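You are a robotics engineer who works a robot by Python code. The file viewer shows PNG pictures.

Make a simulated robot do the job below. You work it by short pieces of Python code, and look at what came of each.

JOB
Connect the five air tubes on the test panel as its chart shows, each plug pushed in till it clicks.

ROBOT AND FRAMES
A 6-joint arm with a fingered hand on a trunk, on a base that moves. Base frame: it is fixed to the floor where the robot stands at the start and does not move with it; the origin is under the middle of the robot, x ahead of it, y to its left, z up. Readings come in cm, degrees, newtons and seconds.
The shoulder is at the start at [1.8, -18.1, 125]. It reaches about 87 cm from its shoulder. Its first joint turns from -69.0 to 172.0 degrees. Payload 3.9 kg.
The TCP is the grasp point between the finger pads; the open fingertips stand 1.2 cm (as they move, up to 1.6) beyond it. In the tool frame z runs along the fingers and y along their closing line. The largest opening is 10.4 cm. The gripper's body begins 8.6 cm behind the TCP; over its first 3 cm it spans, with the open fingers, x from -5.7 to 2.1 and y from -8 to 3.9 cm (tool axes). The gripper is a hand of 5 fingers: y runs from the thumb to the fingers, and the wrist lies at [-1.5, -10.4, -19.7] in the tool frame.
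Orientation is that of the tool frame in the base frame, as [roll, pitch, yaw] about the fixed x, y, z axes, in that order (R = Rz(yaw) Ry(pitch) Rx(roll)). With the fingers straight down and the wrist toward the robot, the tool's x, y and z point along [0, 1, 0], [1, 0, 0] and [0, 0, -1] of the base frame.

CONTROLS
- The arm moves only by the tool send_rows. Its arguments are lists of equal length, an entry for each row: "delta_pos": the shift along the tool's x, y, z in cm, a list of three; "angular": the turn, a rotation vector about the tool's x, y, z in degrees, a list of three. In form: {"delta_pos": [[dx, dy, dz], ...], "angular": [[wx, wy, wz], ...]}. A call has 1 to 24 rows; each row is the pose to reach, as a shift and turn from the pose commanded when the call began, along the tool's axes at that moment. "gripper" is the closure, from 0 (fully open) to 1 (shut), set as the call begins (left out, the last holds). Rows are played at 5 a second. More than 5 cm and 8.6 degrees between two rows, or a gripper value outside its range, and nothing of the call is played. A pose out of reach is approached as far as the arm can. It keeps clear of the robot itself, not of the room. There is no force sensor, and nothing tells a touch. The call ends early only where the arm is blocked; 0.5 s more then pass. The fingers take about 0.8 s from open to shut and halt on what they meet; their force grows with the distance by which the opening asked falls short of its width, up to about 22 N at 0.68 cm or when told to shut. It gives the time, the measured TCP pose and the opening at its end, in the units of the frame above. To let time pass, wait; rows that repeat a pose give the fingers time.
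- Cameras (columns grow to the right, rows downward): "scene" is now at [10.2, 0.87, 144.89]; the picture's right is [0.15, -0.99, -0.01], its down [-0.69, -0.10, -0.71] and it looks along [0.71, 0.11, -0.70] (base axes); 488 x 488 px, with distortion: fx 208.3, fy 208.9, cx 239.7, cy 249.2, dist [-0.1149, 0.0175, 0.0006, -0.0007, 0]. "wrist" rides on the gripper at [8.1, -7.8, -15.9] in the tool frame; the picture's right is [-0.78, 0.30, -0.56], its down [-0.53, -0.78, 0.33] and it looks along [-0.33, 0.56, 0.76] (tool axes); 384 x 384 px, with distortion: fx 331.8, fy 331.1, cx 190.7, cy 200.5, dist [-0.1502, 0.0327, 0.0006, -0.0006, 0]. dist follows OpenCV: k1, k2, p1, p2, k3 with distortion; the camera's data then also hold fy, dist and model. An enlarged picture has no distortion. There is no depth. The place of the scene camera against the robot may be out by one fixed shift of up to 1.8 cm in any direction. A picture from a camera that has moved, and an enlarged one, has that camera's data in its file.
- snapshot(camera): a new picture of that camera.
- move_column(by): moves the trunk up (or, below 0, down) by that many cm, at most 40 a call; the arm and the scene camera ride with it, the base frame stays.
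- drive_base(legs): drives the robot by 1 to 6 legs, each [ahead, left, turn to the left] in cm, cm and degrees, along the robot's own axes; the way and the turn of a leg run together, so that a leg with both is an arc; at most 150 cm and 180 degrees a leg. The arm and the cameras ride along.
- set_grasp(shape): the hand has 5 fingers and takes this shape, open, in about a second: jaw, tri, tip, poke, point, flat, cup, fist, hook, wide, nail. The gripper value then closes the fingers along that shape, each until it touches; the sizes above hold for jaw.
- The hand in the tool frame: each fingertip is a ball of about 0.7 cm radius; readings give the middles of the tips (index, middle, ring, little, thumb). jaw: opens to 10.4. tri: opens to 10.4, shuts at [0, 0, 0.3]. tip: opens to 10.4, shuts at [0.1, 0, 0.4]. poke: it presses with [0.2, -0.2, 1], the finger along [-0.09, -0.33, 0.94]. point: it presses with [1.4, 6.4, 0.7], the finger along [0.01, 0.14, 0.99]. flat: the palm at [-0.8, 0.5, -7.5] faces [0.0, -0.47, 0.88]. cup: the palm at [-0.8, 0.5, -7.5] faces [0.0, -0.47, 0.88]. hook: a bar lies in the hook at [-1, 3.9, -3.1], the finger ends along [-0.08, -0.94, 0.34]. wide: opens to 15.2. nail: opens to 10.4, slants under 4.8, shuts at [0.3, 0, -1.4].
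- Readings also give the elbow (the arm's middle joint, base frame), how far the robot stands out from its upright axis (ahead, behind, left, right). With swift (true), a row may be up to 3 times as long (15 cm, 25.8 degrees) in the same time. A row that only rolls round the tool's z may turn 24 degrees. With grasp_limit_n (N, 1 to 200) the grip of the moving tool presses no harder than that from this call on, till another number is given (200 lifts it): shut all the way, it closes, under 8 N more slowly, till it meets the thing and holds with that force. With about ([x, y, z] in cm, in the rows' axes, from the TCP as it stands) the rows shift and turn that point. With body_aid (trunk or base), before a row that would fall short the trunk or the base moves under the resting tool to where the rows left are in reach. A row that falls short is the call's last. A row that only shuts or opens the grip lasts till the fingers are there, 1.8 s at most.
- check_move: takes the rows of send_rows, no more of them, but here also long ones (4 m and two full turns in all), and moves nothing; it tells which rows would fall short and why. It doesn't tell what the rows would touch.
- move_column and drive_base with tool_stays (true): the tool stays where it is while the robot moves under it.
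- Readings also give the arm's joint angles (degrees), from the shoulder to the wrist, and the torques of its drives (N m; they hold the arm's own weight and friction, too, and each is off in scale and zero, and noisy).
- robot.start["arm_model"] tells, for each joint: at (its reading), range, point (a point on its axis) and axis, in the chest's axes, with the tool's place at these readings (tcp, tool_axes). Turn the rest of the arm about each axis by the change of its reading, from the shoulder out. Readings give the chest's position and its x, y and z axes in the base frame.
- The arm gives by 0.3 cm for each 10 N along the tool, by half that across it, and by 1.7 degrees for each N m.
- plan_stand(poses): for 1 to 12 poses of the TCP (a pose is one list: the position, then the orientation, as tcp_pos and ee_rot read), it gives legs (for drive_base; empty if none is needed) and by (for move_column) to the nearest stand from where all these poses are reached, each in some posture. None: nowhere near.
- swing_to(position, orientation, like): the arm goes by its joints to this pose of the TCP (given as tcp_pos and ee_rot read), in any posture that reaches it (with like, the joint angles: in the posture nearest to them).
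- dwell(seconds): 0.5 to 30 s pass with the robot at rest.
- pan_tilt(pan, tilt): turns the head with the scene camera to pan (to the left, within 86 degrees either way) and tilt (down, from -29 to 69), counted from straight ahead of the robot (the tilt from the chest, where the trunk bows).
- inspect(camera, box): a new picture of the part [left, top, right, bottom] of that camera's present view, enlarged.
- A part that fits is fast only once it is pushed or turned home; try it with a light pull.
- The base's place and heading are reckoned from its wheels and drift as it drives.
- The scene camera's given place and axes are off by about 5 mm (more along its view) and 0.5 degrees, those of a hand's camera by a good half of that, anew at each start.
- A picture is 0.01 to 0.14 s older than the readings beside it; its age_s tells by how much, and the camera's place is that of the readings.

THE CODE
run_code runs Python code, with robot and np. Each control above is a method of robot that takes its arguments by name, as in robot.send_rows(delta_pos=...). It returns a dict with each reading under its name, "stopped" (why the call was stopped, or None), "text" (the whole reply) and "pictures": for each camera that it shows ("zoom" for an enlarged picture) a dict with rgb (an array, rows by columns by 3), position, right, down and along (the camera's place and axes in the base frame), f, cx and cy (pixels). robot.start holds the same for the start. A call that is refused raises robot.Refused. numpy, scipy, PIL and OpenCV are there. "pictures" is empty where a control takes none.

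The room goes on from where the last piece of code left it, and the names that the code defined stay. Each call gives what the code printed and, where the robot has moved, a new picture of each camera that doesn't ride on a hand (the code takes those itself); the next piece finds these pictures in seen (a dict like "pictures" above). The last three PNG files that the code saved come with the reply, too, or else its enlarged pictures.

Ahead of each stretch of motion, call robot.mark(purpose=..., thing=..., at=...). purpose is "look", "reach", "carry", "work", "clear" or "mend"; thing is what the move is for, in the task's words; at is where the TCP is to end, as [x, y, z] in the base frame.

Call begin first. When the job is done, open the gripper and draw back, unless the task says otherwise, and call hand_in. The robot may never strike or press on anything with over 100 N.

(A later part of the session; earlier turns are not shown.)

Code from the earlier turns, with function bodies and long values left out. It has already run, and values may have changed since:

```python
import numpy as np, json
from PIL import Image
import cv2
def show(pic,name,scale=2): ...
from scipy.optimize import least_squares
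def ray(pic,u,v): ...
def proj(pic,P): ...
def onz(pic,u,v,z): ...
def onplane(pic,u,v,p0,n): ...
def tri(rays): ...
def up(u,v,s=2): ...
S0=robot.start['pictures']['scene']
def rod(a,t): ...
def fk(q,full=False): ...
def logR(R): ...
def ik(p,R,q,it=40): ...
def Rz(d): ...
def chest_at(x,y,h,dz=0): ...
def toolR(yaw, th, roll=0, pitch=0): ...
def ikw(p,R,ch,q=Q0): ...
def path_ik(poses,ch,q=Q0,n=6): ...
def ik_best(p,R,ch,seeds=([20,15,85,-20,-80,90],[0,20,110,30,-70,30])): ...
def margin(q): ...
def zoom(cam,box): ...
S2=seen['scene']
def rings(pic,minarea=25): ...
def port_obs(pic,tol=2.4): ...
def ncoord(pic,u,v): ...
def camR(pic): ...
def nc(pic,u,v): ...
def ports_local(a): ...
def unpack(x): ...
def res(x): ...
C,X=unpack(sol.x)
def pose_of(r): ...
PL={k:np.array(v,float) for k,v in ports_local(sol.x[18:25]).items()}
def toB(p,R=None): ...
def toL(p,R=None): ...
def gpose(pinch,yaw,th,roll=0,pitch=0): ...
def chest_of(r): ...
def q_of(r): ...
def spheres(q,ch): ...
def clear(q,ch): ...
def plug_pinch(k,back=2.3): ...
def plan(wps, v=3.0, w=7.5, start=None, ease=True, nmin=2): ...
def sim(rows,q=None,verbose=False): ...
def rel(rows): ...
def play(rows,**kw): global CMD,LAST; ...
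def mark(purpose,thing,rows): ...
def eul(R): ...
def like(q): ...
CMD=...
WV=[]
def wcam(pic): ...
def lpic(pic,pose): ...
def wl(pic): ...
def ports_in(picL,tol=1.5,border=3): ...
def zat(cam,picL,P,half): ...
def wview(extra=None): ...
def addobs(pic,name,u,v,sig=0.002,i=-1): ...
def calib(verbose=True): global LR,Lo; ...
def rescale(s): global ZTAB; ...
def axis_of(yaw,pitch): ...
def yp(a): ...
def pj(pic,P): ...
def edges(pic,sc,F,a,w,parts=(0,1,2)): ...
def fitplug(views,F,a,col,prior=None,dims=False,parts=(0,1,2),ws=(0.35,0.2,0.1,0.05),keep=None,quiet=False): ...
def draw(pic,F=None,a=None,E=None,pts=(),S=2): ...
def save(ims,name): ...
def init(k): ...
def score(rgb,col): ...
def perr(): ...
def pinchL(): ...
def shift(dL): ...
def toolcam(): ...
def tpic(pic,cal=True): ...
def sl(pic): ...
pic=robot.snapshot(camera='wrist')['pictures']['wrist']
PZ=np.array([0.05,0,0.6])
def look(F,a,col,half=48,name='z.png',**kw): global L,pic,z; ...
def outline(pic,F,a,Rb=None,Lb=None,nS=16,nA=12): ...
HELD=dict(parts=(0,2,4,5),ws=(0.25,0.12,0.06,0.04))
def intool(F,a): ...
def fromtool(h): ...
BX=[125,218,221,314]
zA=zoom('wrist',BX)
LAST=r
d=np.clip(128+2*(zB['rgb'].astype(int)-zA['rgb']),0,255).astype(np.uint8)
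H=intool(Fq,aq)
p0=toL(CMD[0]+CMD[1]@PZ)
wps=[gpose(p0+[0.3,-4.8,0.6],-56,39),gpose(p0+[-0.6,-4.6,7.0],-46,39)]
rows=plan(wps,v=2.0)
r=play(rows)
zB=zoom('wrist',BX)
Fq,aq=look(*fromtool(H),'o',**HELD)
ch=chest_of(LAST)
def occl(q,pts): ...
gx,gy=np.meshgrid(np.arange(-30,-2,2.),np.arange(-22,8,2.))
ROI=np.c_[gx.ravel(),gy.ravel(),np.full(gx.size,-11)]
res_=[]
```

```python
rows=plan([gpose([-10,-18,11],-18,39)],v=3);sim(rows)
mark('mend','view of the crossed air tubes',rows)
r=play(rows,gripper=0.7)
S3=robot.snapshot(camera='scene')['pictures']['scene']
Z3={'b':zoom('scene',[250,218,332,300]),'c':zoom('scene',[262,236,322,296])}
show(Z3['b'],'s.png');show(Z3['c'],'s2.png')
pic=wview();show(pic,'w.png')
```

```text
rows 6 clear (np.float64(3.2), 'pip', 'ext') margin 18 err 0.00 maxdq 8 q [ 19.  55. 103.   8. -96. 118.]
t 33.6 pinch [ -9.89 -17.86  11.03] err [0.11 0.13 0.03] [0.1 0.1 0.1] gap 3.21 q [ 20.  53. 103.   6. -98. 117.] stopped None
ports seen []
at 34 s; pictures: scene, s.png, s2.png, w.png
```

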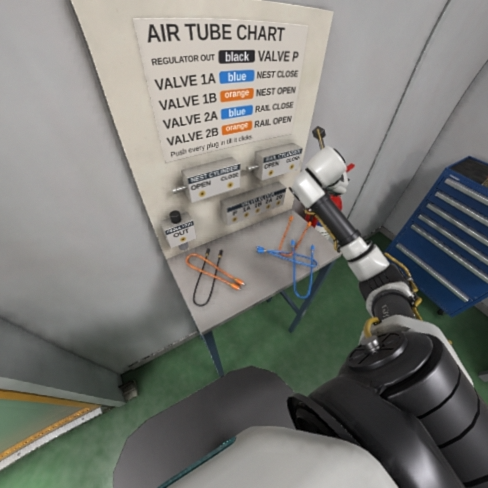

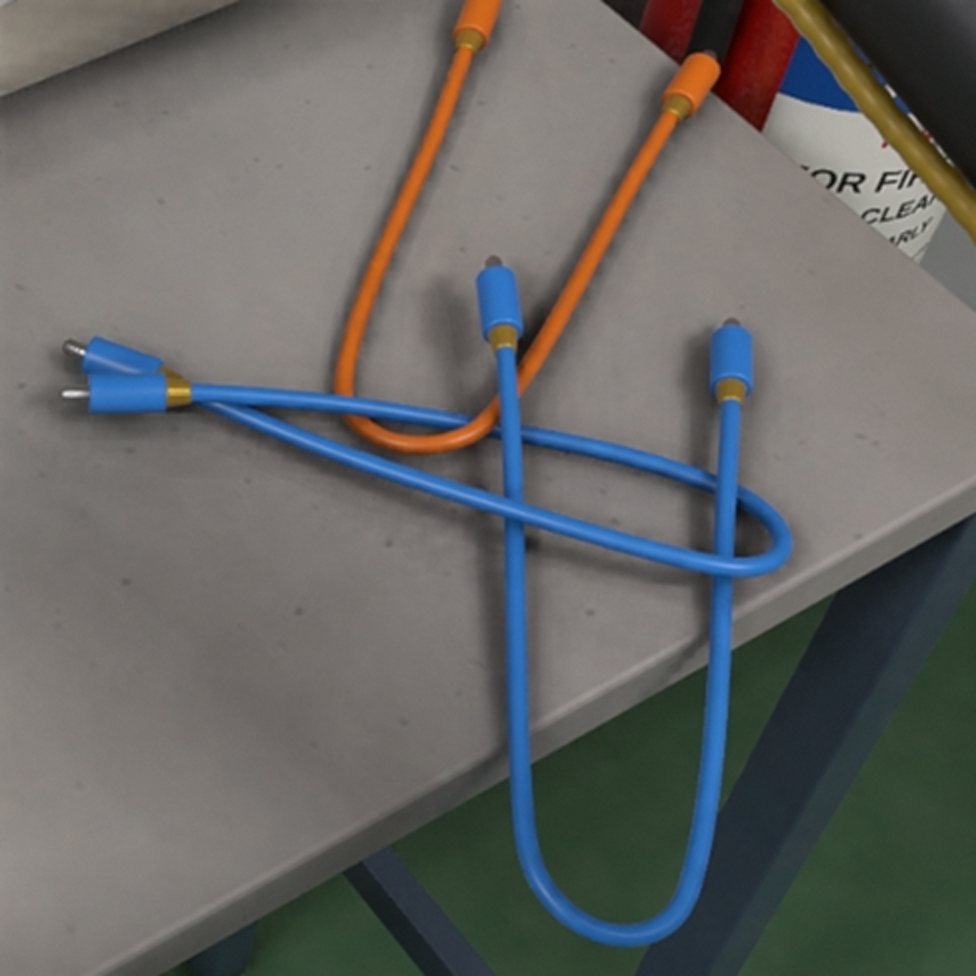

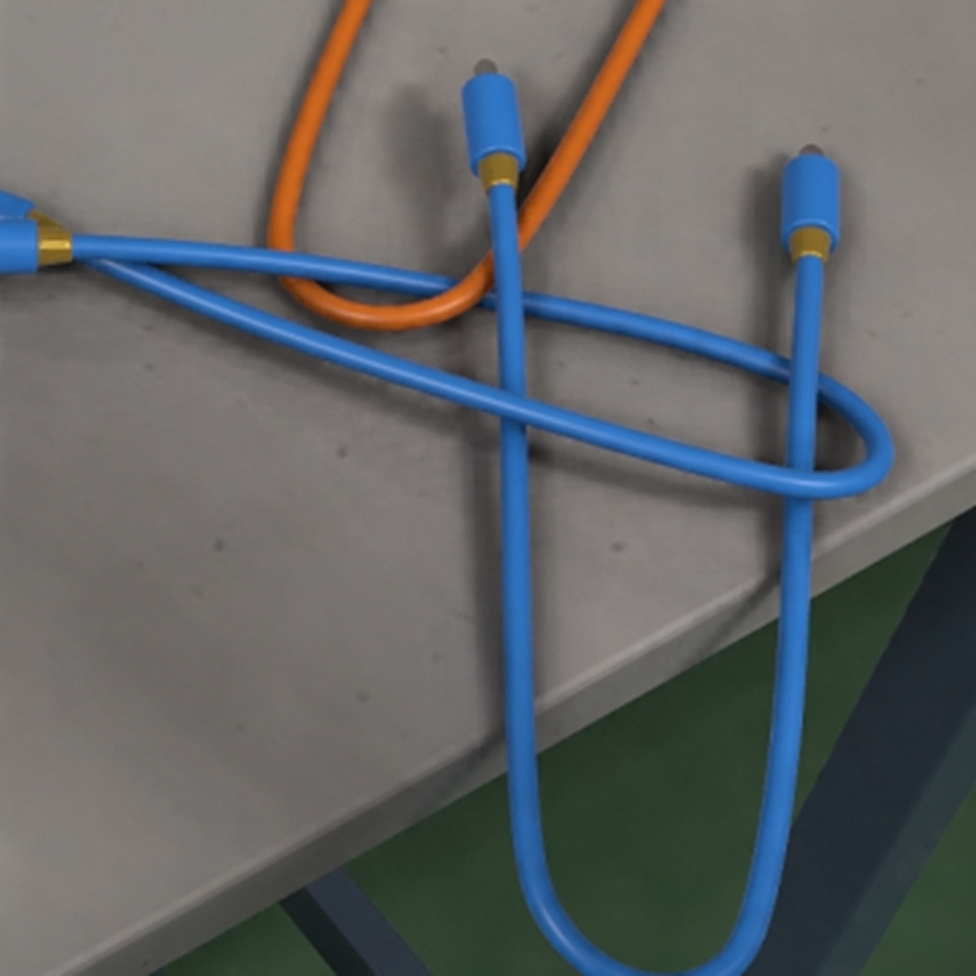

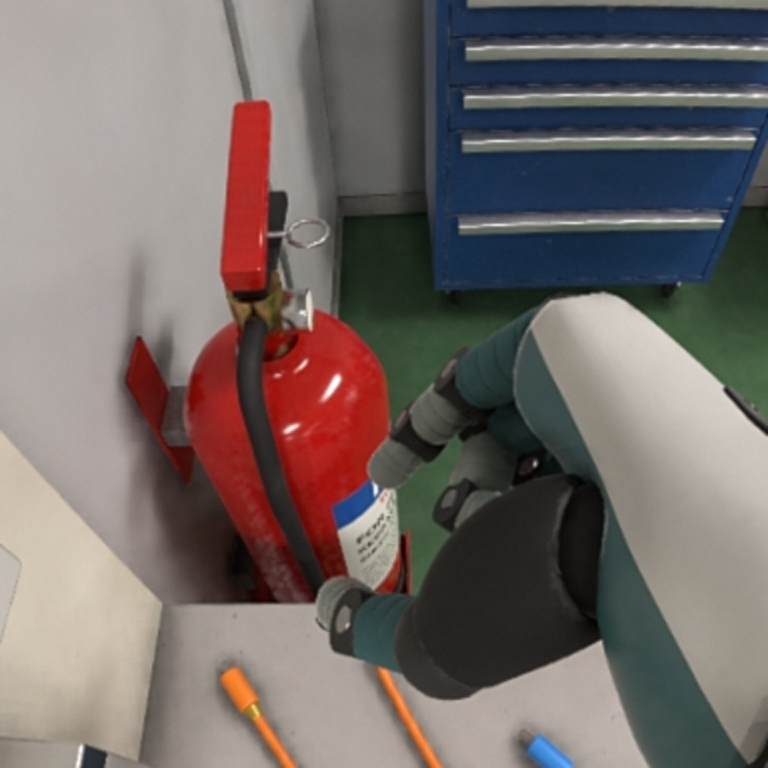

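```python
sb=sl(Z3['b'])
def guess(picL,tip,fer,zt,zf=None):
    t=onz(picL,*up(*tip),zt);f=onz(picL,*up(*fer),zt if zf is None else zf);a=(t-f)/np.linalg.norm(t-f);return f+2.75*a,a
Fb,ab=guess(sb,(492,258),(503,337),-9.5);print(Fb,yp(ab))
Fb,ab=fitplug([sb],Fb,ab,'b',parts=(0,1,2,3),prior=lambda F,a:np.r_[(F[2]+9.5)/0.4,(a[2]-0.03)/0.07])
for nm,t,f_,zt in [('b2r',(731,320),(731,390),-10.7),('b1f',(63,393),(178,390),-10.5),('oB2',(711,52),(678,107),-10.7)]:
    F_,a_=guess(sb,t,f_,zt);print(nm,F_,yp(a_))
pp=Fb-1.3*ab;yw=yp(ab)[0]
rows=plan([gpose(pp+[-1.0,0.5,3.2],yw,39)],v=3);sim(rows)
mark('reach','plug of a blue air tube',rows)
r=play(rows,gripper=0.72)
pic=robot.snapshot(camera='wrist')['pictures']['wrist'];L=wl(pic);z=wl(zat('wrist',L,pp,48))
Fb,ab=fitplug([z,sb],Fb,ab,'b',ws=(0.5,0.3,0.15,0.08));save([draw(z,Fb,ab,fitplug.E[0]),draw(sb,Fb,ab)],'z.png');show(pic,'w.png')
```

```text
[-12.055  -8.815  -9.5  ] [-34.521  -0.   ]
fit F [-12.08  -8.87  -9.67] yaw,pitch [-33.4   4.7] [] sd [0.22 0.27 0.33 1.01 2.59] n [47] rms 0.44
b2r [-17.111 -14.952 -10.7  ] [-43.837  -0.   ]
b1f [ -8.947   4.932 -10.5  ] [61.784  0.   ]
oB2 [ -6.915 -23.397 -10.7  ] [-62.707   0.   ]
rows 8 clear (np.float64(6.2), 'pip', 'ext') margin 15 err 0.00 maxdq 6 q [  9.  22. 100. -29. -97. 129.]
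t 35.6 pinch [-14.1   -7.72  -6.49] err [ 0.06 -0.07  0.09] [ 0.1  0.1 -0.1] gap 3.06 q [  9.  22. 100. -30. -98. 128.] stopped None
fit F [-12.3   -8.5   -8.88] yaw,pitch [-43.7 -21.1] [] sd [0.01 0.03 0.06 0.8  1.92] n [31, 36] rms 0.91
at 36 s; pictures: scene, z.png, w.png
```

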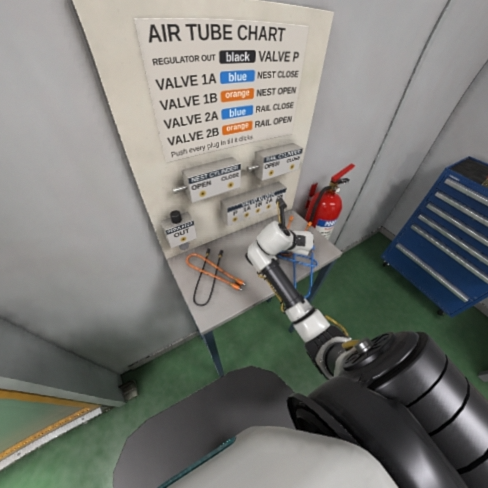

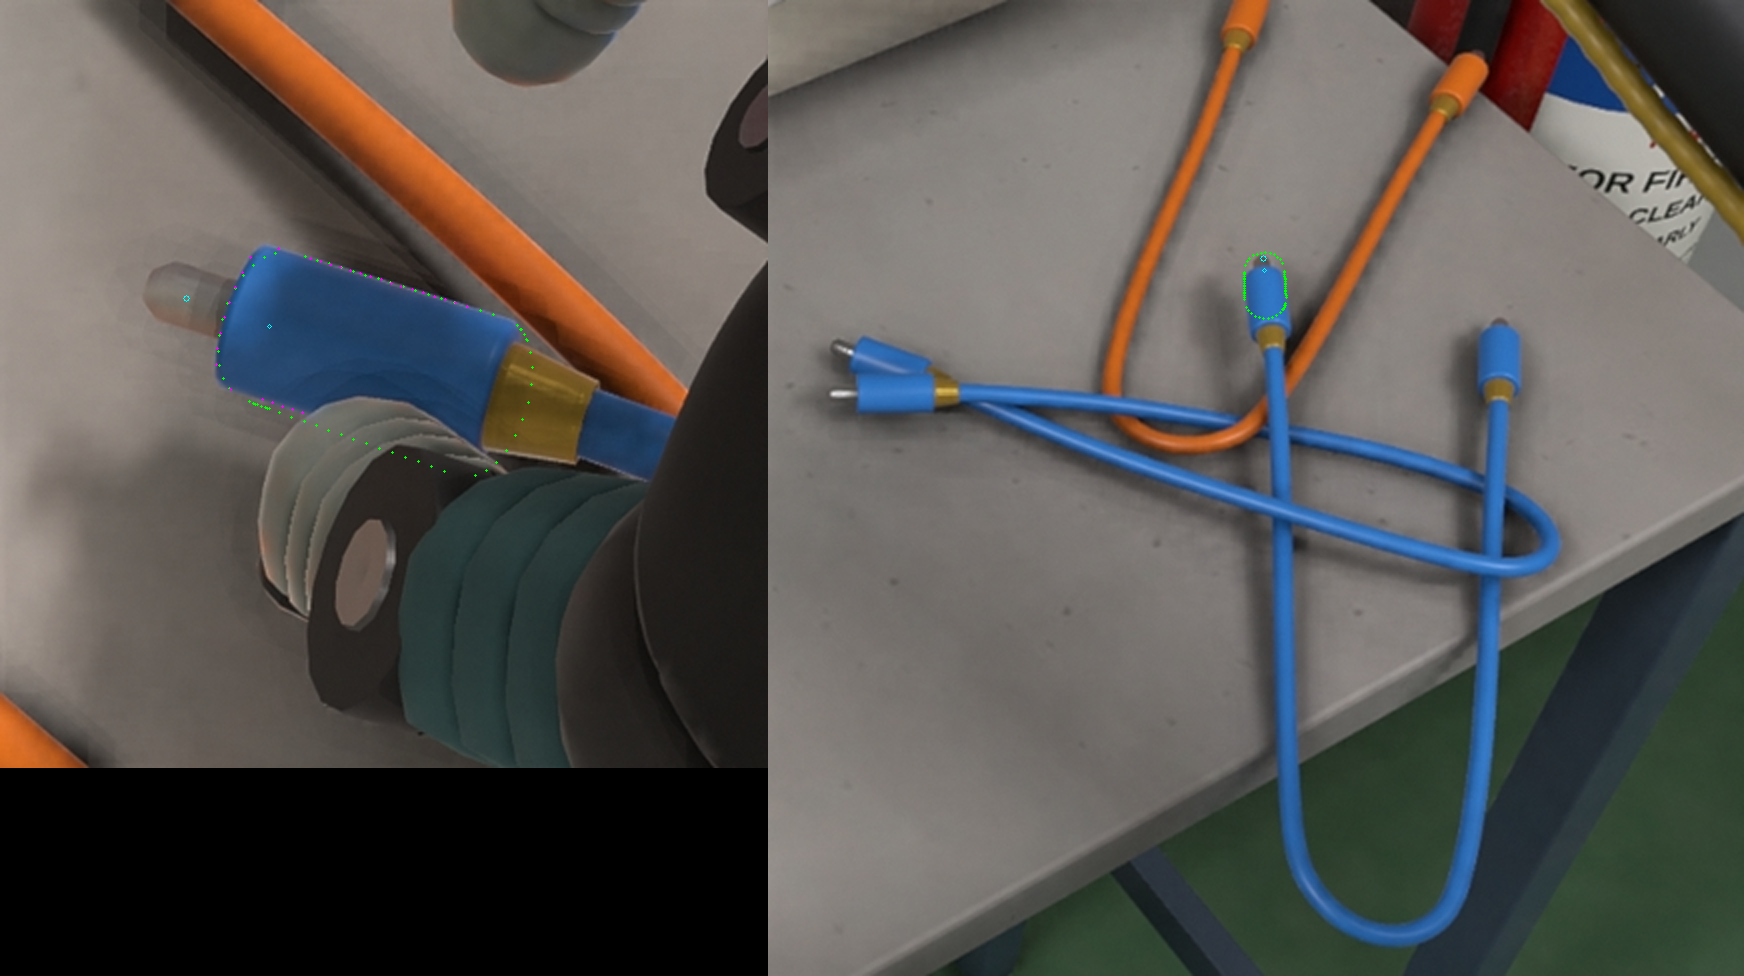

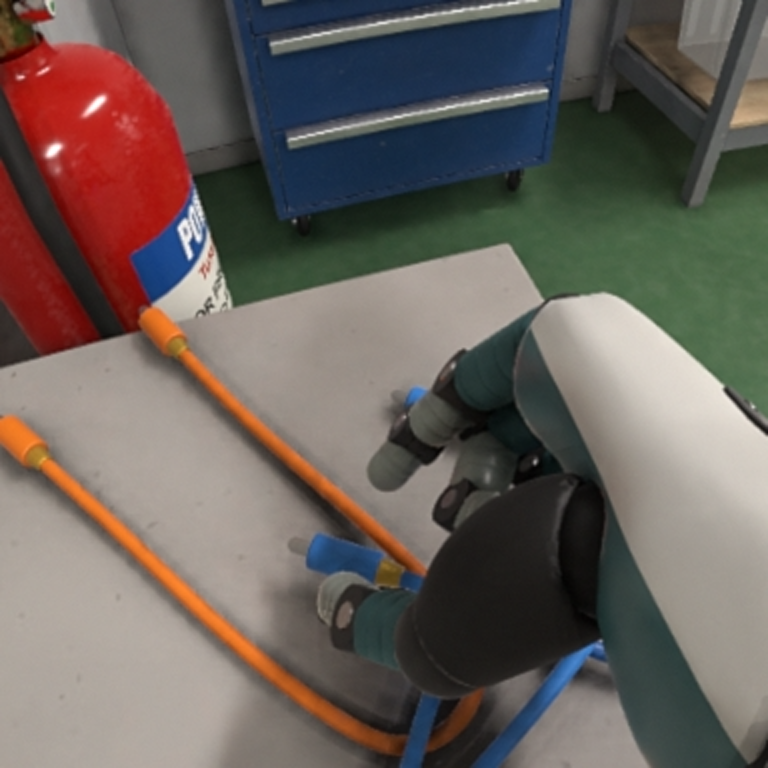

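```python
# scene camera: fixed correction of the given pose, refined on the ports when they are in sight
_g=toL(S2['position'],camR(S2));SC=dict(dp=C['S2'][0]-_g[0],dR=_g[1].T@C['S2'][1])
def sgiven(pic):
    p,R=toL(pic['position'],camR(pic));return p+SC['dp'],R@SC['dR']
def sreg(verbose=True):
    s=robot.snapshot(camera='scene')['pictures']['scene'];p0,R0=sgiven(s);L0=lpic(s,(p0,R0));ob_=[]
    for cen in ([0,22,7],[0,-3,7]):
        zz=zat('scene',L0,np.array(cen,float),44)
        for k,v in ports_in(lpic(zz,(p0,R0)),tol=1.2).items(): ob_.append((k,nc(zz,*v['c'])))
    def f(x):
        R=R0@cv2.Rodrigues(x[3:])[0];r=list(x[:3]/0.12)+list(x[3:]/0.003)
        for k,m in ob_: c_=R.T@(PL[k]-p0-x[:3]);r+=list((c_[:2]/c_[2]-m)/0.0003)
        return r
    s_=least_squares(f,np.zeros(6));x=s_.x
    if verbose: print('scene reg',sorted(set(k for k,_ in ob_)),x[:3].round(2),np.degrees(x[3:]).round(2),'rms %.2f'%np.sqrt(np.mean(s_.fun**2)))
    return lpic(s,(p0+x[:3],R0@cv2.Rodrigues(x[3:])[0]))
def szoom(SL,P,half=40): return lpic(zat('scene',SL,np.array(P,float),half),(SL['position'],camR(SL)))
SL=sreg();print(sgiven(S3)[0]-C['S2'][0],np.degrees(logR(sgiven(S3)[1]@C['S2'][1].T)))
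sb=lpic(Z3['b'],sgiven(S3))
t_=tri([ray(z,*up(143,285)),ray(sb,*up(492,257))]);f_=tri([ray(z,*up(545,405)),ray(sb,*up(503,337))]);print(t_,f_)
ab=(t_[0]-f_[0])/np.linalg.norm(t_[0]-f_[0]);Fb=t_[0]-0.97*ab
Fb,ab=fitplug([z],Fb,ab,'b',**HELD)
save([draw(z,Fb,ab,fitplug.E[0]),draw(sb,Fb,ab)],'z.png')
```

```text
scene reg ['1A', '1B', '2A', 'NC', 'NO', 'P', 'RC', 'REG', 'RO'] [0.02 0.02 0.  ] [-0.    0.    0.02] rms 0.20
[ 0.065 -0.076 -0.04 ] [ 0.027  0.028 -0.003]
(array([-11.24 ,  -9.559,  -9.762]), [np.float64(0.06722539846647103), np.float64(0.06722539846647049)]) (array([-14.368,  -7.298,  -9.469]), [np.float64(0.06822278335786738), np.float64(0.0682227833578713)])
fit F [-12.12  -8.93  -9.49] yaw,pitch [-35.8  -1.2] [] sd [0.01 0.03 0.07 0.5  1.32] n [38] rms 0.39
at 36 s; pictures: z.png
```

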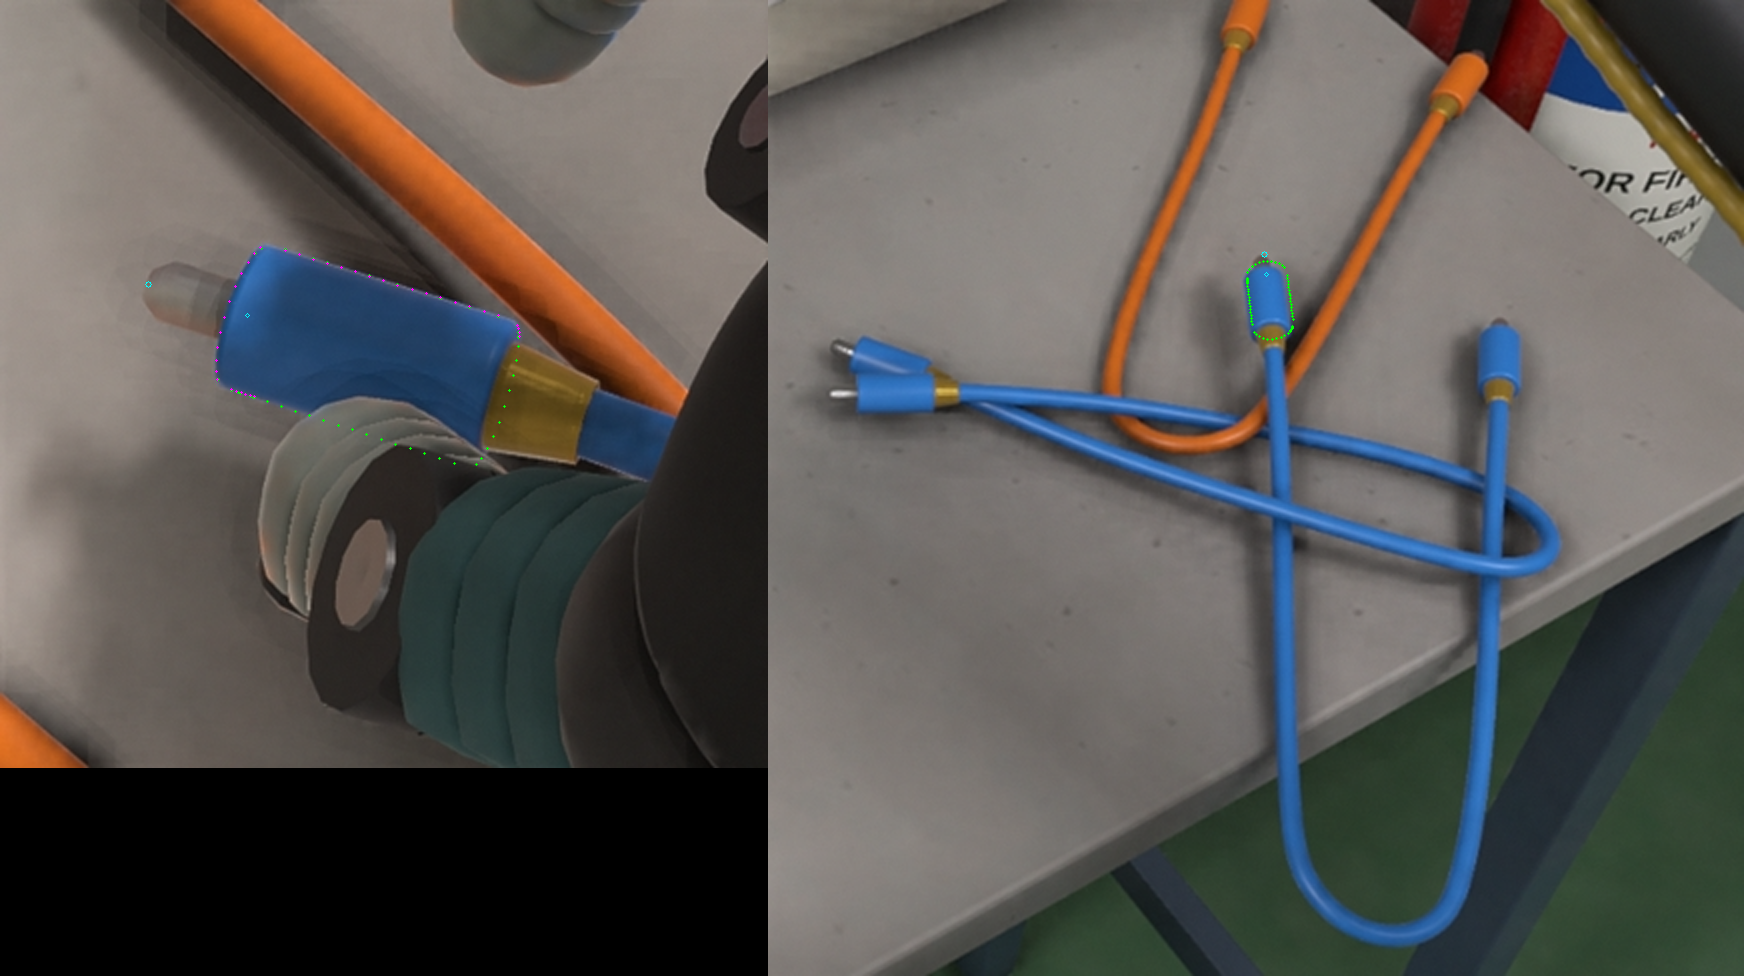

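```python
pp=Fb-1.3*ab;pp[2]=-9.65;e=perr()*0.5
rows=plan([gpose(pp-e+[-0.2,0.1,1.2],-35.5,39),gpose(pp-e,-35.5,39)],v=1.2);sim(rows)
mark('reach','plug of a blue air tube',rows)
r=play(rows);print(r['fingertips'])
Fq,aq=look(Fb,ab,'b',name='z0.png')
```

```text
rows 4 clear (np.float64(3.8), 'little', 'table') margin 19 err 0.02 maxdq 3 q [ 11.  20.  92. -31. -93. 133.]
t 36.8 pinch [-13.23  -8.04  -9.72] err [-0.03  0.09 -0.03] [0.3 0.1 0. ] gap 3.06 q [ 11.  20.  92. -32. -94. 132.] stopped None
[[0.04, 2.22, 0.4], [-0.82, -0.34, -4.72], [-2.51, -0.65, -5.59], [-3.64, -0.86, -6.18], [0.03, -2.19, 0.34]]
fit F [-12.11  -8.98  -9.79] yaw,pitch [-34.9   0.4] [] sd [0.01 0.02 0.05 0.47 1.04] n [43] rms 0.14
in tool: F [1.09 0.11 0.96] a [ 0.784 -0.011  0.62 ] pinch to axis [-0.05  0.12  0.06] behind front 1.45
at 37 s; pictures: scene, z0.png
```

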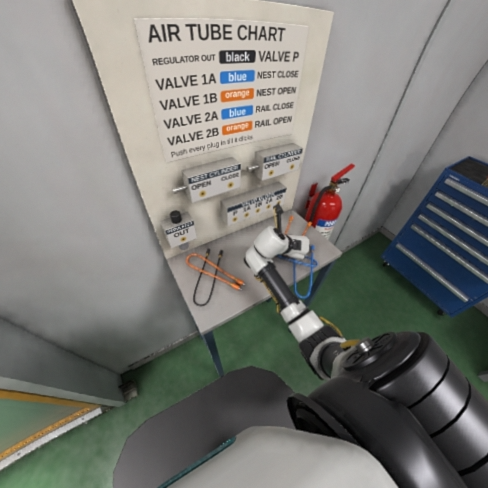

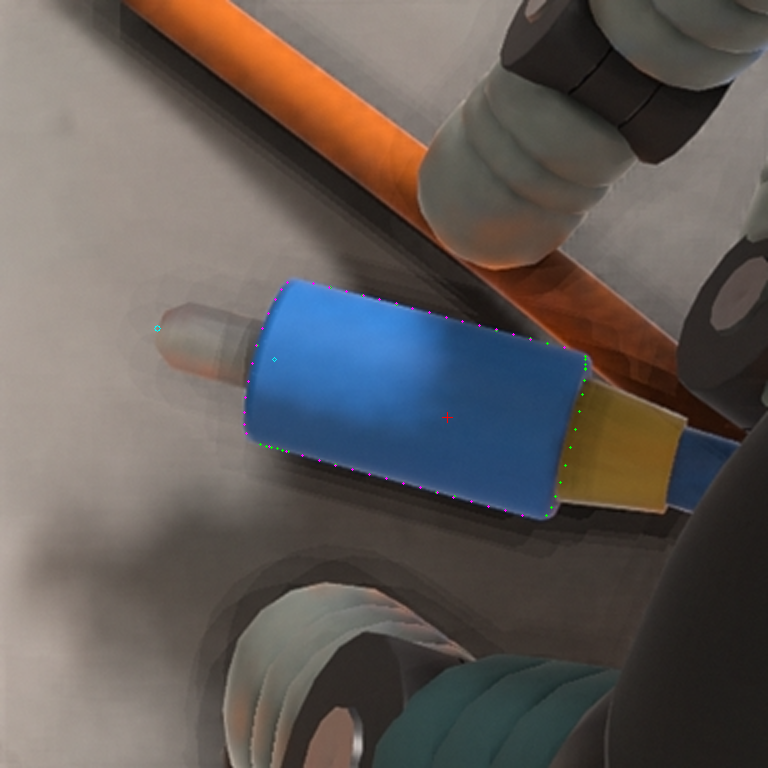

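```python
r=play([shift([0.05,-0.08,-0.3])]*3,gripper=1.0,grasp_limit_n=7);print(r['fingertips'],r['joint torques'])
zA=zoom('wrist',BX)
Fq,aq=look(Fq,aq,'b',**HELD);H=intool(Fq,aq)
```

```text
t 37.9 pinch [-13.17  -8.22  -9.92] err [-0.01 -0.    0.07] [0.3 0.1 0. ] gap 0.93 q [ 10.  20.  92. -32. -93. 132.] stopped None
[[0.06, 1.42, 0.52], [-0.82, -0.34, -4.72], [-2.51, -0.65, -5.59], [-3.64, -0.86, -6.18], [0.0, -1.24, 0.25]] [8.56, 5.73, -1.01, 5.87, -1.05, -0.06, -0.26]
fit F [-12.17  -8.9   -9.78] yaw,pitch [-33.9   0.1] [] sd [0.01 0.03 0.06 0.41 0.97] n [38] rms 0.38
in tool: F [ 1.03 -0.03  0.65] a [ 0.78  -0.028  0.625] pinch to axis [ 0.09  0.01 -0.11] behind front 1.21
at 39 s; pictures: scene, z.png
```

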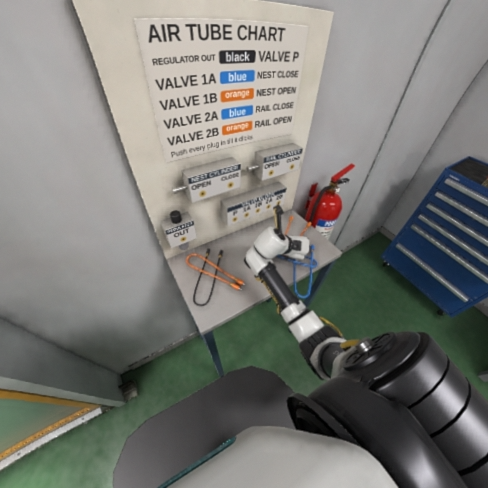

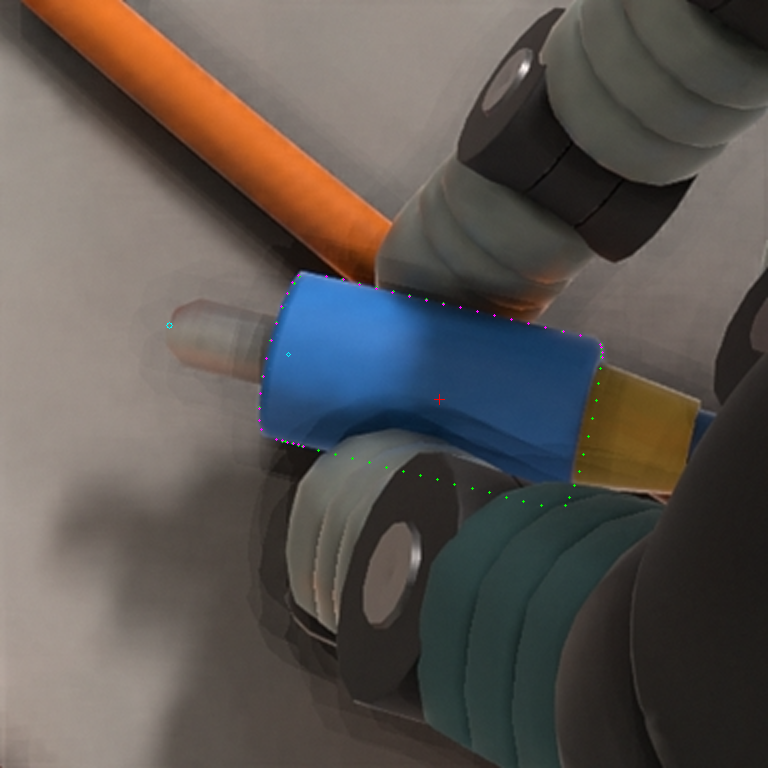

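```python
p0=toL(CMD[0]+CMD[1]@PZ)
rows=plan([gpose(p0+[1.2,-0.8,1.0],-34,39),gpose([-4.8,-13,-6.5],-22,39)],v=2.0);sim(rows)
mark('carry','blue air tube',rows)
r=play(rows);print(r['fingertips'])
zB=zoom('wrist',BX)
Fq,aq=look(*fromtool(H),'b',**HELD)
SL=sreg();show(zoom('scene',[235,190,345,300]),'s.png');save([draw(zA),draw(zB)],'d.png')
```

```text
rows 7 clear (np.float64(3.4), 'cam', 'rail') margin 23 err 0.01 maxdq 3 q [ 22.  26.  79. -22. -79. 120.]
t 40.7 pinch [ -4.65 -13.03  -6.46] err [ 0.15 -0.03  0.04] [-0.  -0.1 -0.3] gap 0.55 q [ 22.  26.  80. -23. -80. 120.] stopped None
[[0.15, 1.17, 0.51], [-0.79, -0.15, -5.84], [-2.48, -0.45, -6.55], [-3.7, -0.6, -7.01], [0.01, -1.01, 0.37]]
fit F [ -3.66 -13.78  -6.44] yaw,pitch [-22.    2.7] [] sd [0.   0.03 0.07 0.41 1.04] n [38] rms 0.48
in tool: F [0.96 0.31 0.74] a [ 0.806 -0.006  0.592] pinch to axis [-0.02  0.32  0.02] behind front 1.21
scene reg ['1A', '1B', '2A', 'NC', 'NO', 'P', 'RC', 'REG', 'RO'] [ 0.02  0.02 -0.  ] [-0.    0.    0.02] rms 0.20
at 41 s; pictures: scene, z.png, s.png, d.png
```

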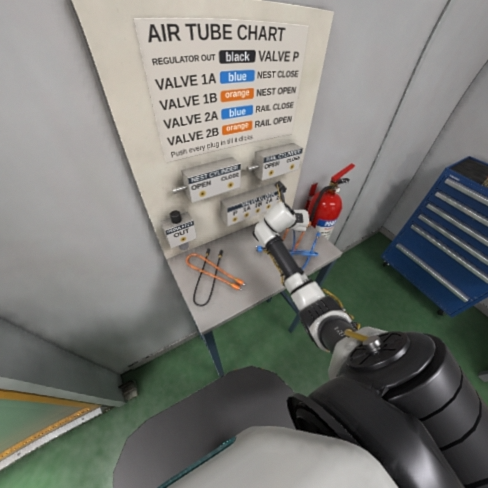

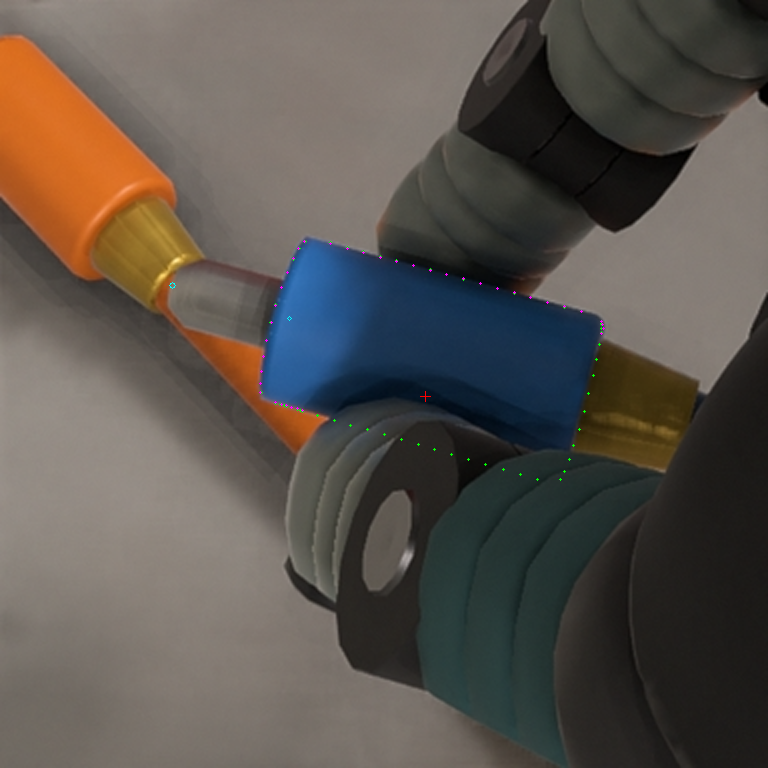

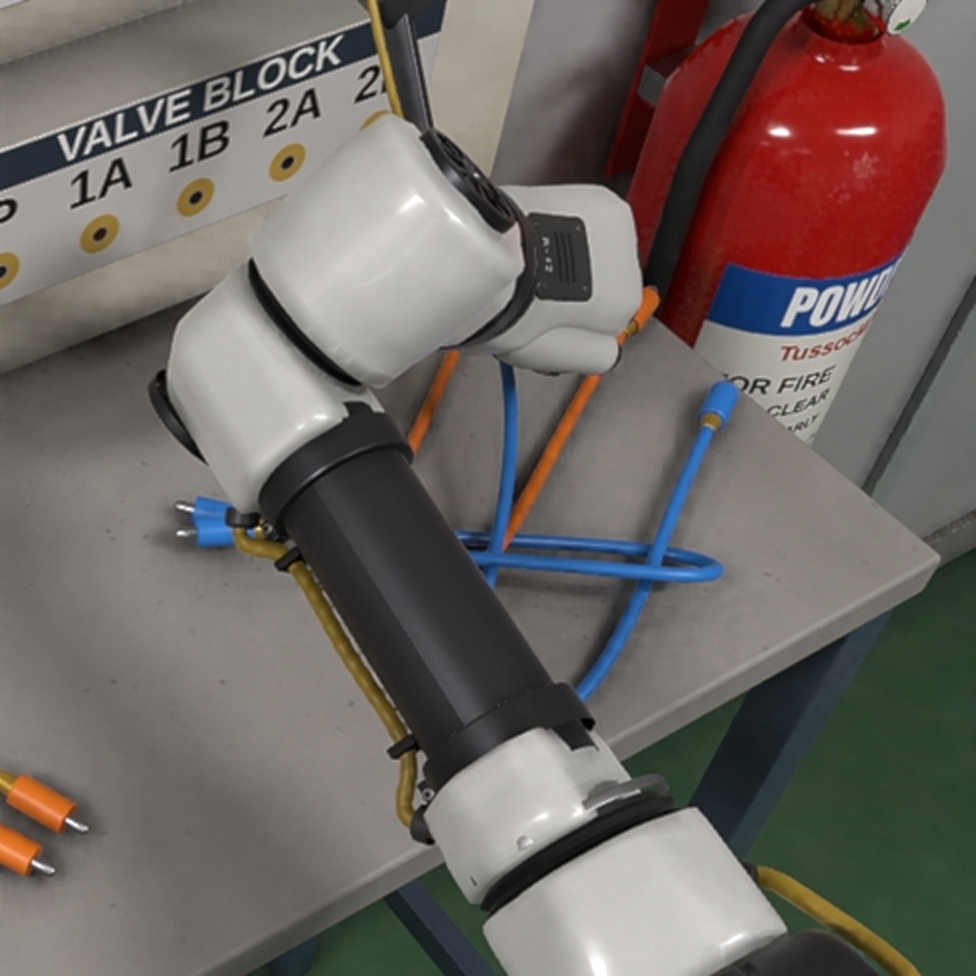

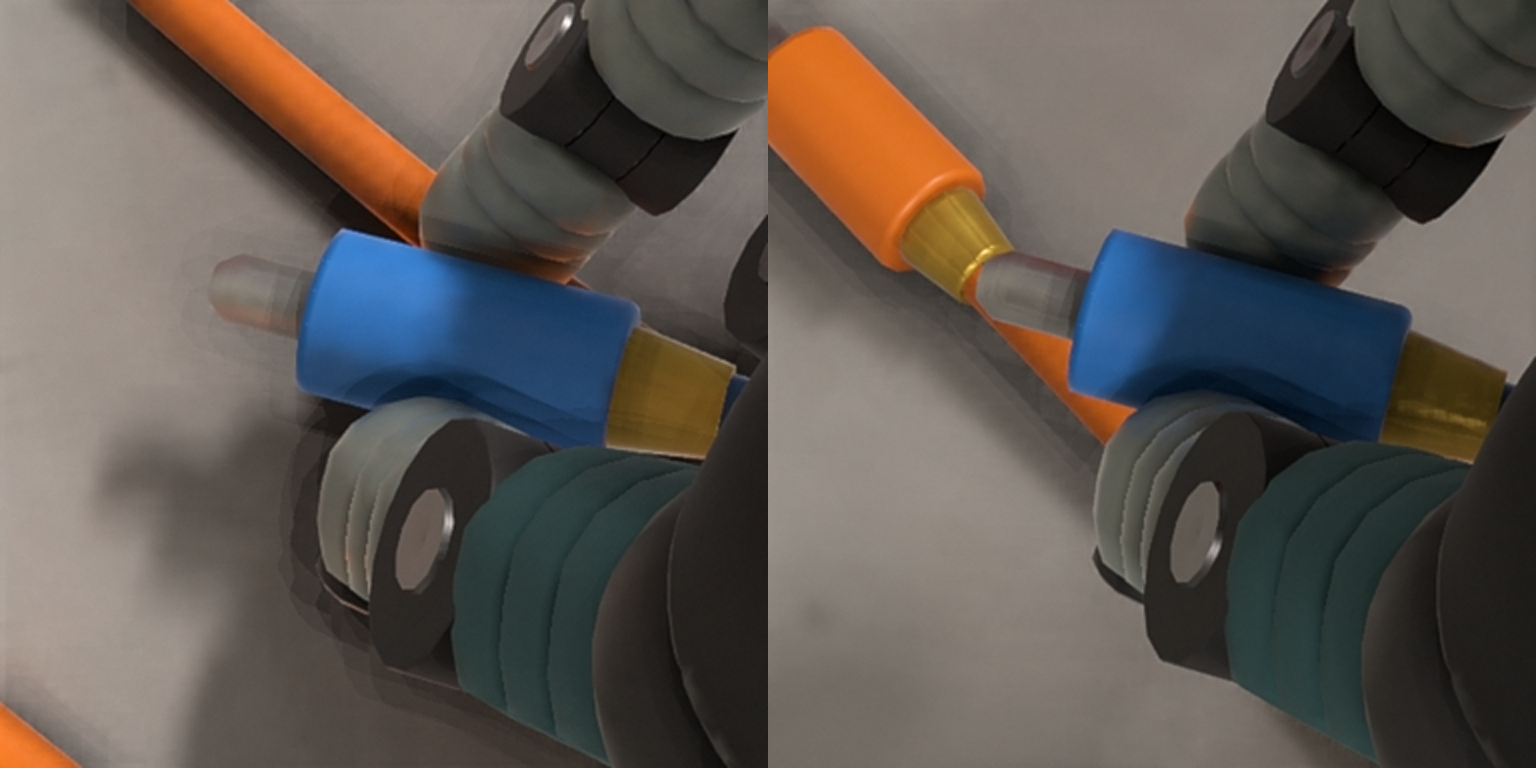

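```python
H=intool(Fq,aq)
rows=plan([gpose([-4.8,-12,1],-12,39),gpose([-5.2,-8,9],0,39)],v=2.6);sim(rows)
mark('carry','blue air tube',rows)
r=play(rows);print(r['fingertips'])
zB=zoom('wrist',BX)
pic=wview()
Fq,aq=look(*fromtool(H),'b',**HELD)
show(zoom('scene',[235,180,355,300]),'s.png');show(pic,'w.png')
```

```text
rows 8 clear (np.float64(3.7), 'cam', 'rail') margin 22 err 0.02 maxdq 5 q [ 22.  40. 108.   2. -93. 102.]
t 43.3 pinch [-5.23 -7.78  9.02] err [-0.03  0.22  0.02] [ 0.  -0.  -0.2] gap 0.6 q [ 23.  39. 108.   1. -94. 101.] stopped None
[[0.15, 1.17, 0.51], [-0.79, -0.15, -5.84], [-2.48, -0.45, -6.55], [-3.7, -0.6, -7.01], [-0.08, -1.06, 0.3]]
ports seen ['2A', '2B', 'RO', 'RC']
fit F [-4.05 -8.2   9.16] yaw,pitch [ 1.2 15.1] [] sd [0.02 0.03 0.06 0.17 0.39] n [36] rms 0.74
in tool: F [1.01 0.42 0.64] a [ 0.914 -0.024  0.406] pinch to axis [-0.06  0.44  0.17] behind front 1.17
at 48 s; pictures: scene, z.png, s.png, w.png
```

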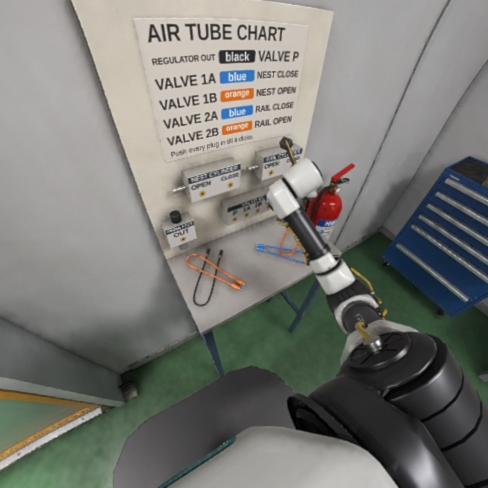

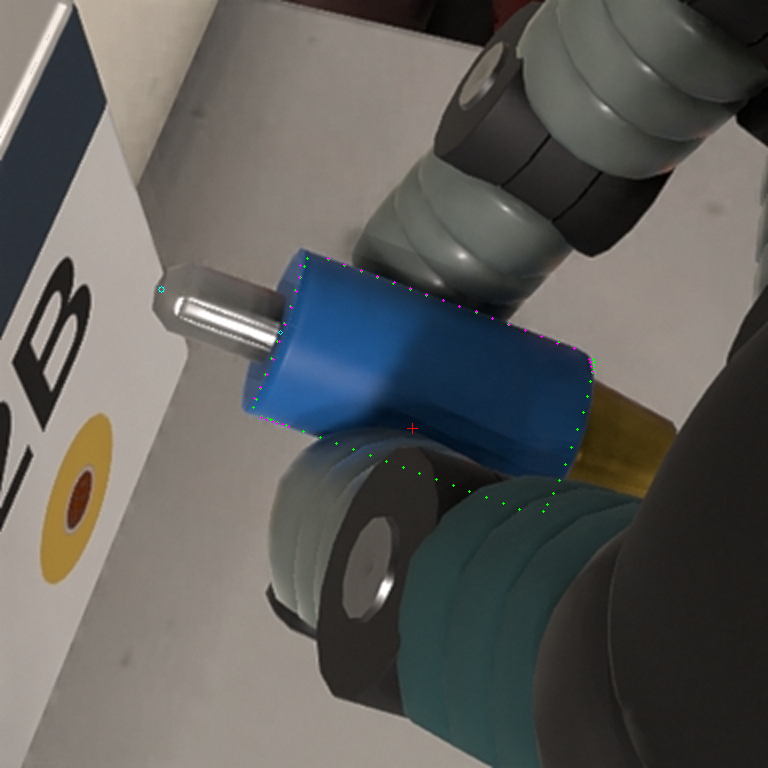

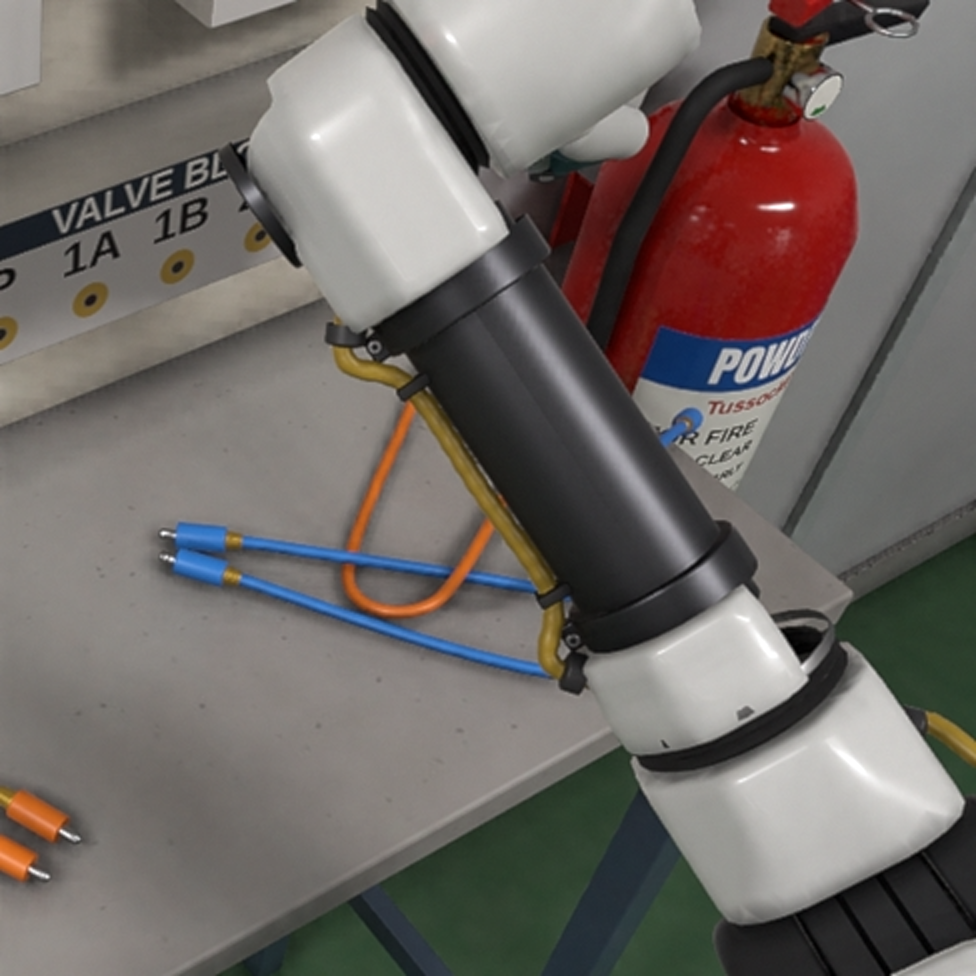

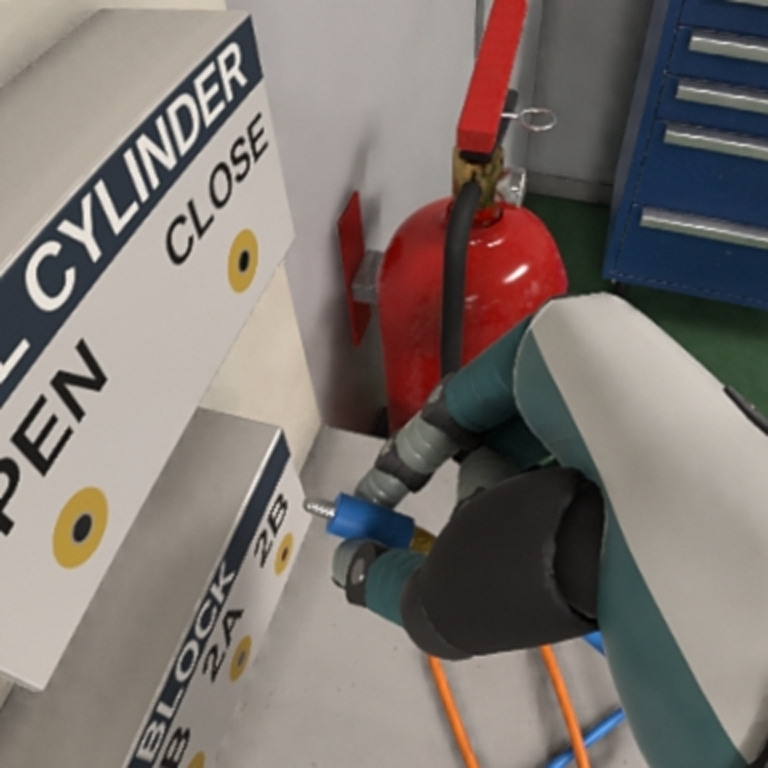

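```python
calib()
Fq,aq=look(Fq+[0,0,0.4],axis_of(0,30),'b',**HELD);H=intool(Fq,aq);print(np.degrees(np.arctan2(H[1][2],H[1][0])))
ch=chest_of(LAST)
for k in PL:
    for th,roll in ((20,85),(40,90),(50,110)):
        q,er=ik_best(*toB(*gpose(PL[k]+[-1.3,0,0],0,th,roll)),ch,seeds=([30,50,90,60,-70,90],[40,60,70,90,-60,60]));print(k,th,roll,q.round(0),round(er,2),clear(q,ch))
print(tri([ray(wl(pic),*up(462,150)),ray(lpic(S0,C['S0']),345,243)]),tri([ray(wl(pic),*up(540,119)),ray(wl(WV[3]['pic']),*up(308,233))]),tri([ray(wl(pic),*up(480,140)),ray(wl(WV[3]['pic']),*up(243,283))]))
```

```text
views 4 rms 0.46 dt [-0.135 -0.271  0.103] [0.06  0.084 0.199] dr [-0.367 -0.112 -0.122] s -0.0005 
 Lo [67.874  9.424 97.108] [0.078 0.097 0.2  ] [ 0.041 -0.012 -4.146] last e [ 0.003 -0.008 -0.043] [ 0.107 -0.049  0.015]
fit F [-4.   -8.31  9.04] yaw,pitch [-0.6 16.1] [] sd [0.02 0.04 0.1  0.83 1.29] n [36] rms 0.77
in tool: F [0.99 0.58 0.74] a [0.92  0.011 0.391] pinch to axis [-0.12  0.57  0.26] behind front 1.21
23.024500728499344
P 20 85 [ 36.  39.  73.  81. -96. 109.] 0.02 (np.float64(-0.8), 'cam', 'rail')
P 40 90 [ 18.  46.  93.  85. -72. 132.] 0.0 (np.float64(3.0), 'pip', 'valve')
P 50 110 [ 11.  48.  92. 102. -57. 138.] 0.01 (np.float64(3.9), 'pip', 'valve')
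1A 20 85 [  42.   40.   60.   80. -100.  101.] 0.0 (np.float64(-0.9), 'cam', 'rail')
1A 40 90 [ 21.  49.  84.  91. -74. 125.] 0.01 (np.float64(3.0), 'pip', 'valve')
1A 50 110 [ 15.  51.  83. 108. -62. 131.] 0.0 (np.float64(3.9), 'pip', 'valve')
1B 20 85 [  57.   40.   35.   70. -102.   85.] 0.01 (np.float64(-0.0), 'motor', 'ext')
1B 40 90 [ 27.  50.  72.  93. -78. 117.] 0.0 (np.float64(3.0), 'pip', 'valve')
1B 50 110 [ 21.  52.  71. 111. -69. 124.] 0.0 (np.float64(3.9), 'cam', 'ext')
2A 20 85 [  52.   43.   43.   76. -105.   88.] 4.5 (np.float64(-0.9), 'motor', 'ext')
2A 40 90 [ 37.  50.  56.  90. -85. 107.] 0.0 (np.float64(-0.2), 'cam', 'ext')
2A 50 110 [ 31.  51.  54. 109. -79. 116.] 0.02 (np.float64(-0.9), 'cam', 'ext')
2B 20 85 [  64.   42.   25.   62. -112.   71.] 10.77 (np.float64(-2.9), 'motor', 'ext')
2B 40 90 [ 65.  46.  16.  72. -92.  85.] 1.44 (np.float64(-2.3), 'cam', 'ext')
2B 50 110 [ 57.  48.  17.  92. -93.  99.] 1.83 (np.float64(-2.3), 'cam', 'ext')
REG 20 85 [ 28.  17.  98.  62. -97. 128.] 0.0 (np.float64(-0.9), 'cam', 'nest')
REG 40 90 [ 17.  13. 112.  50. -84. 146.] 0.0 (np.float64(3.0), 'pip', 'reg')
REG 50 110 [ 10.  15. 112.  60. -67. 157.] 0.01 (np.float64(3.9), 'pip', 'reg')
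NO 20 85 [  41.   34.   98.   82. -104.  139.] 0.0 (np.float64(1.5), 'pip', 'nest')
NO 40 90 [ 29.  38. 115.  74. -86. 160.] 0.0 (np.float64(3.0), 'pip', 'nest')
NO 50 110 [ 18.  44. 118.  80. -63. 172.] 0.65 (np.float64(3.8), 'pip', 'nest')
NC 20 85 [  45.   43.   84.   88. -105.  127.] 0.0 (np.float64(1.8), 'cam', 'rail')
NC 40 90 [ 28.  53. 104.  90. -79. 149.] 0.01 (np.float64(3.0), 'pip', 'nest')
NC 50 110 [ 16.  61. 106. 103. -56. 158.] 0.0 (np.float64(3.8), 'pip', 'nest')
RO 20 85 [  78.   43.   27.   61. -114.   88.] 0.72 (np.float64(-0.2), 'wrist', 'ext')
RO 40 90 [ 42.  57.  71.  95. -91. 125.] 0.01 (np.float64(1.0), 'cam', 'ext')
RO 50 110 [ 30.  63.  73. 115. -76. 136.] 0.0 (np.float64(-0.1), 'cam', 'ext')
RC 20 85 [  95.   42.    2.   37. -108.   64.] 8.95 (np.float64(0.8), 'wrist', 'ext')
RC 40 90 [  90.   48.    6.   53. -101.   87.] 2.8 (np.float64(-0.8), 'cam', 'ext')
RC 50 110 [  71.   53.   22.   85. -100.  112.] 0.16 (np.float64(-2.3), 'cam', 'ext')
(array([ -1.749, -36.079,   3.131]), [np.float64(0.3865259564206594), np.float64(0.38652595642065835)]) (array([ -5.724, -40.884,   3.589]), [np.float64(0.02095774671478075), np.float64(0.020957746714783707)]) (array([ -2.758, -35.484,   4.815]), [np.float64(0.04953550111263287), np.float64(0.04953550111262819)])
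at 49 s; pictures: z.png
```

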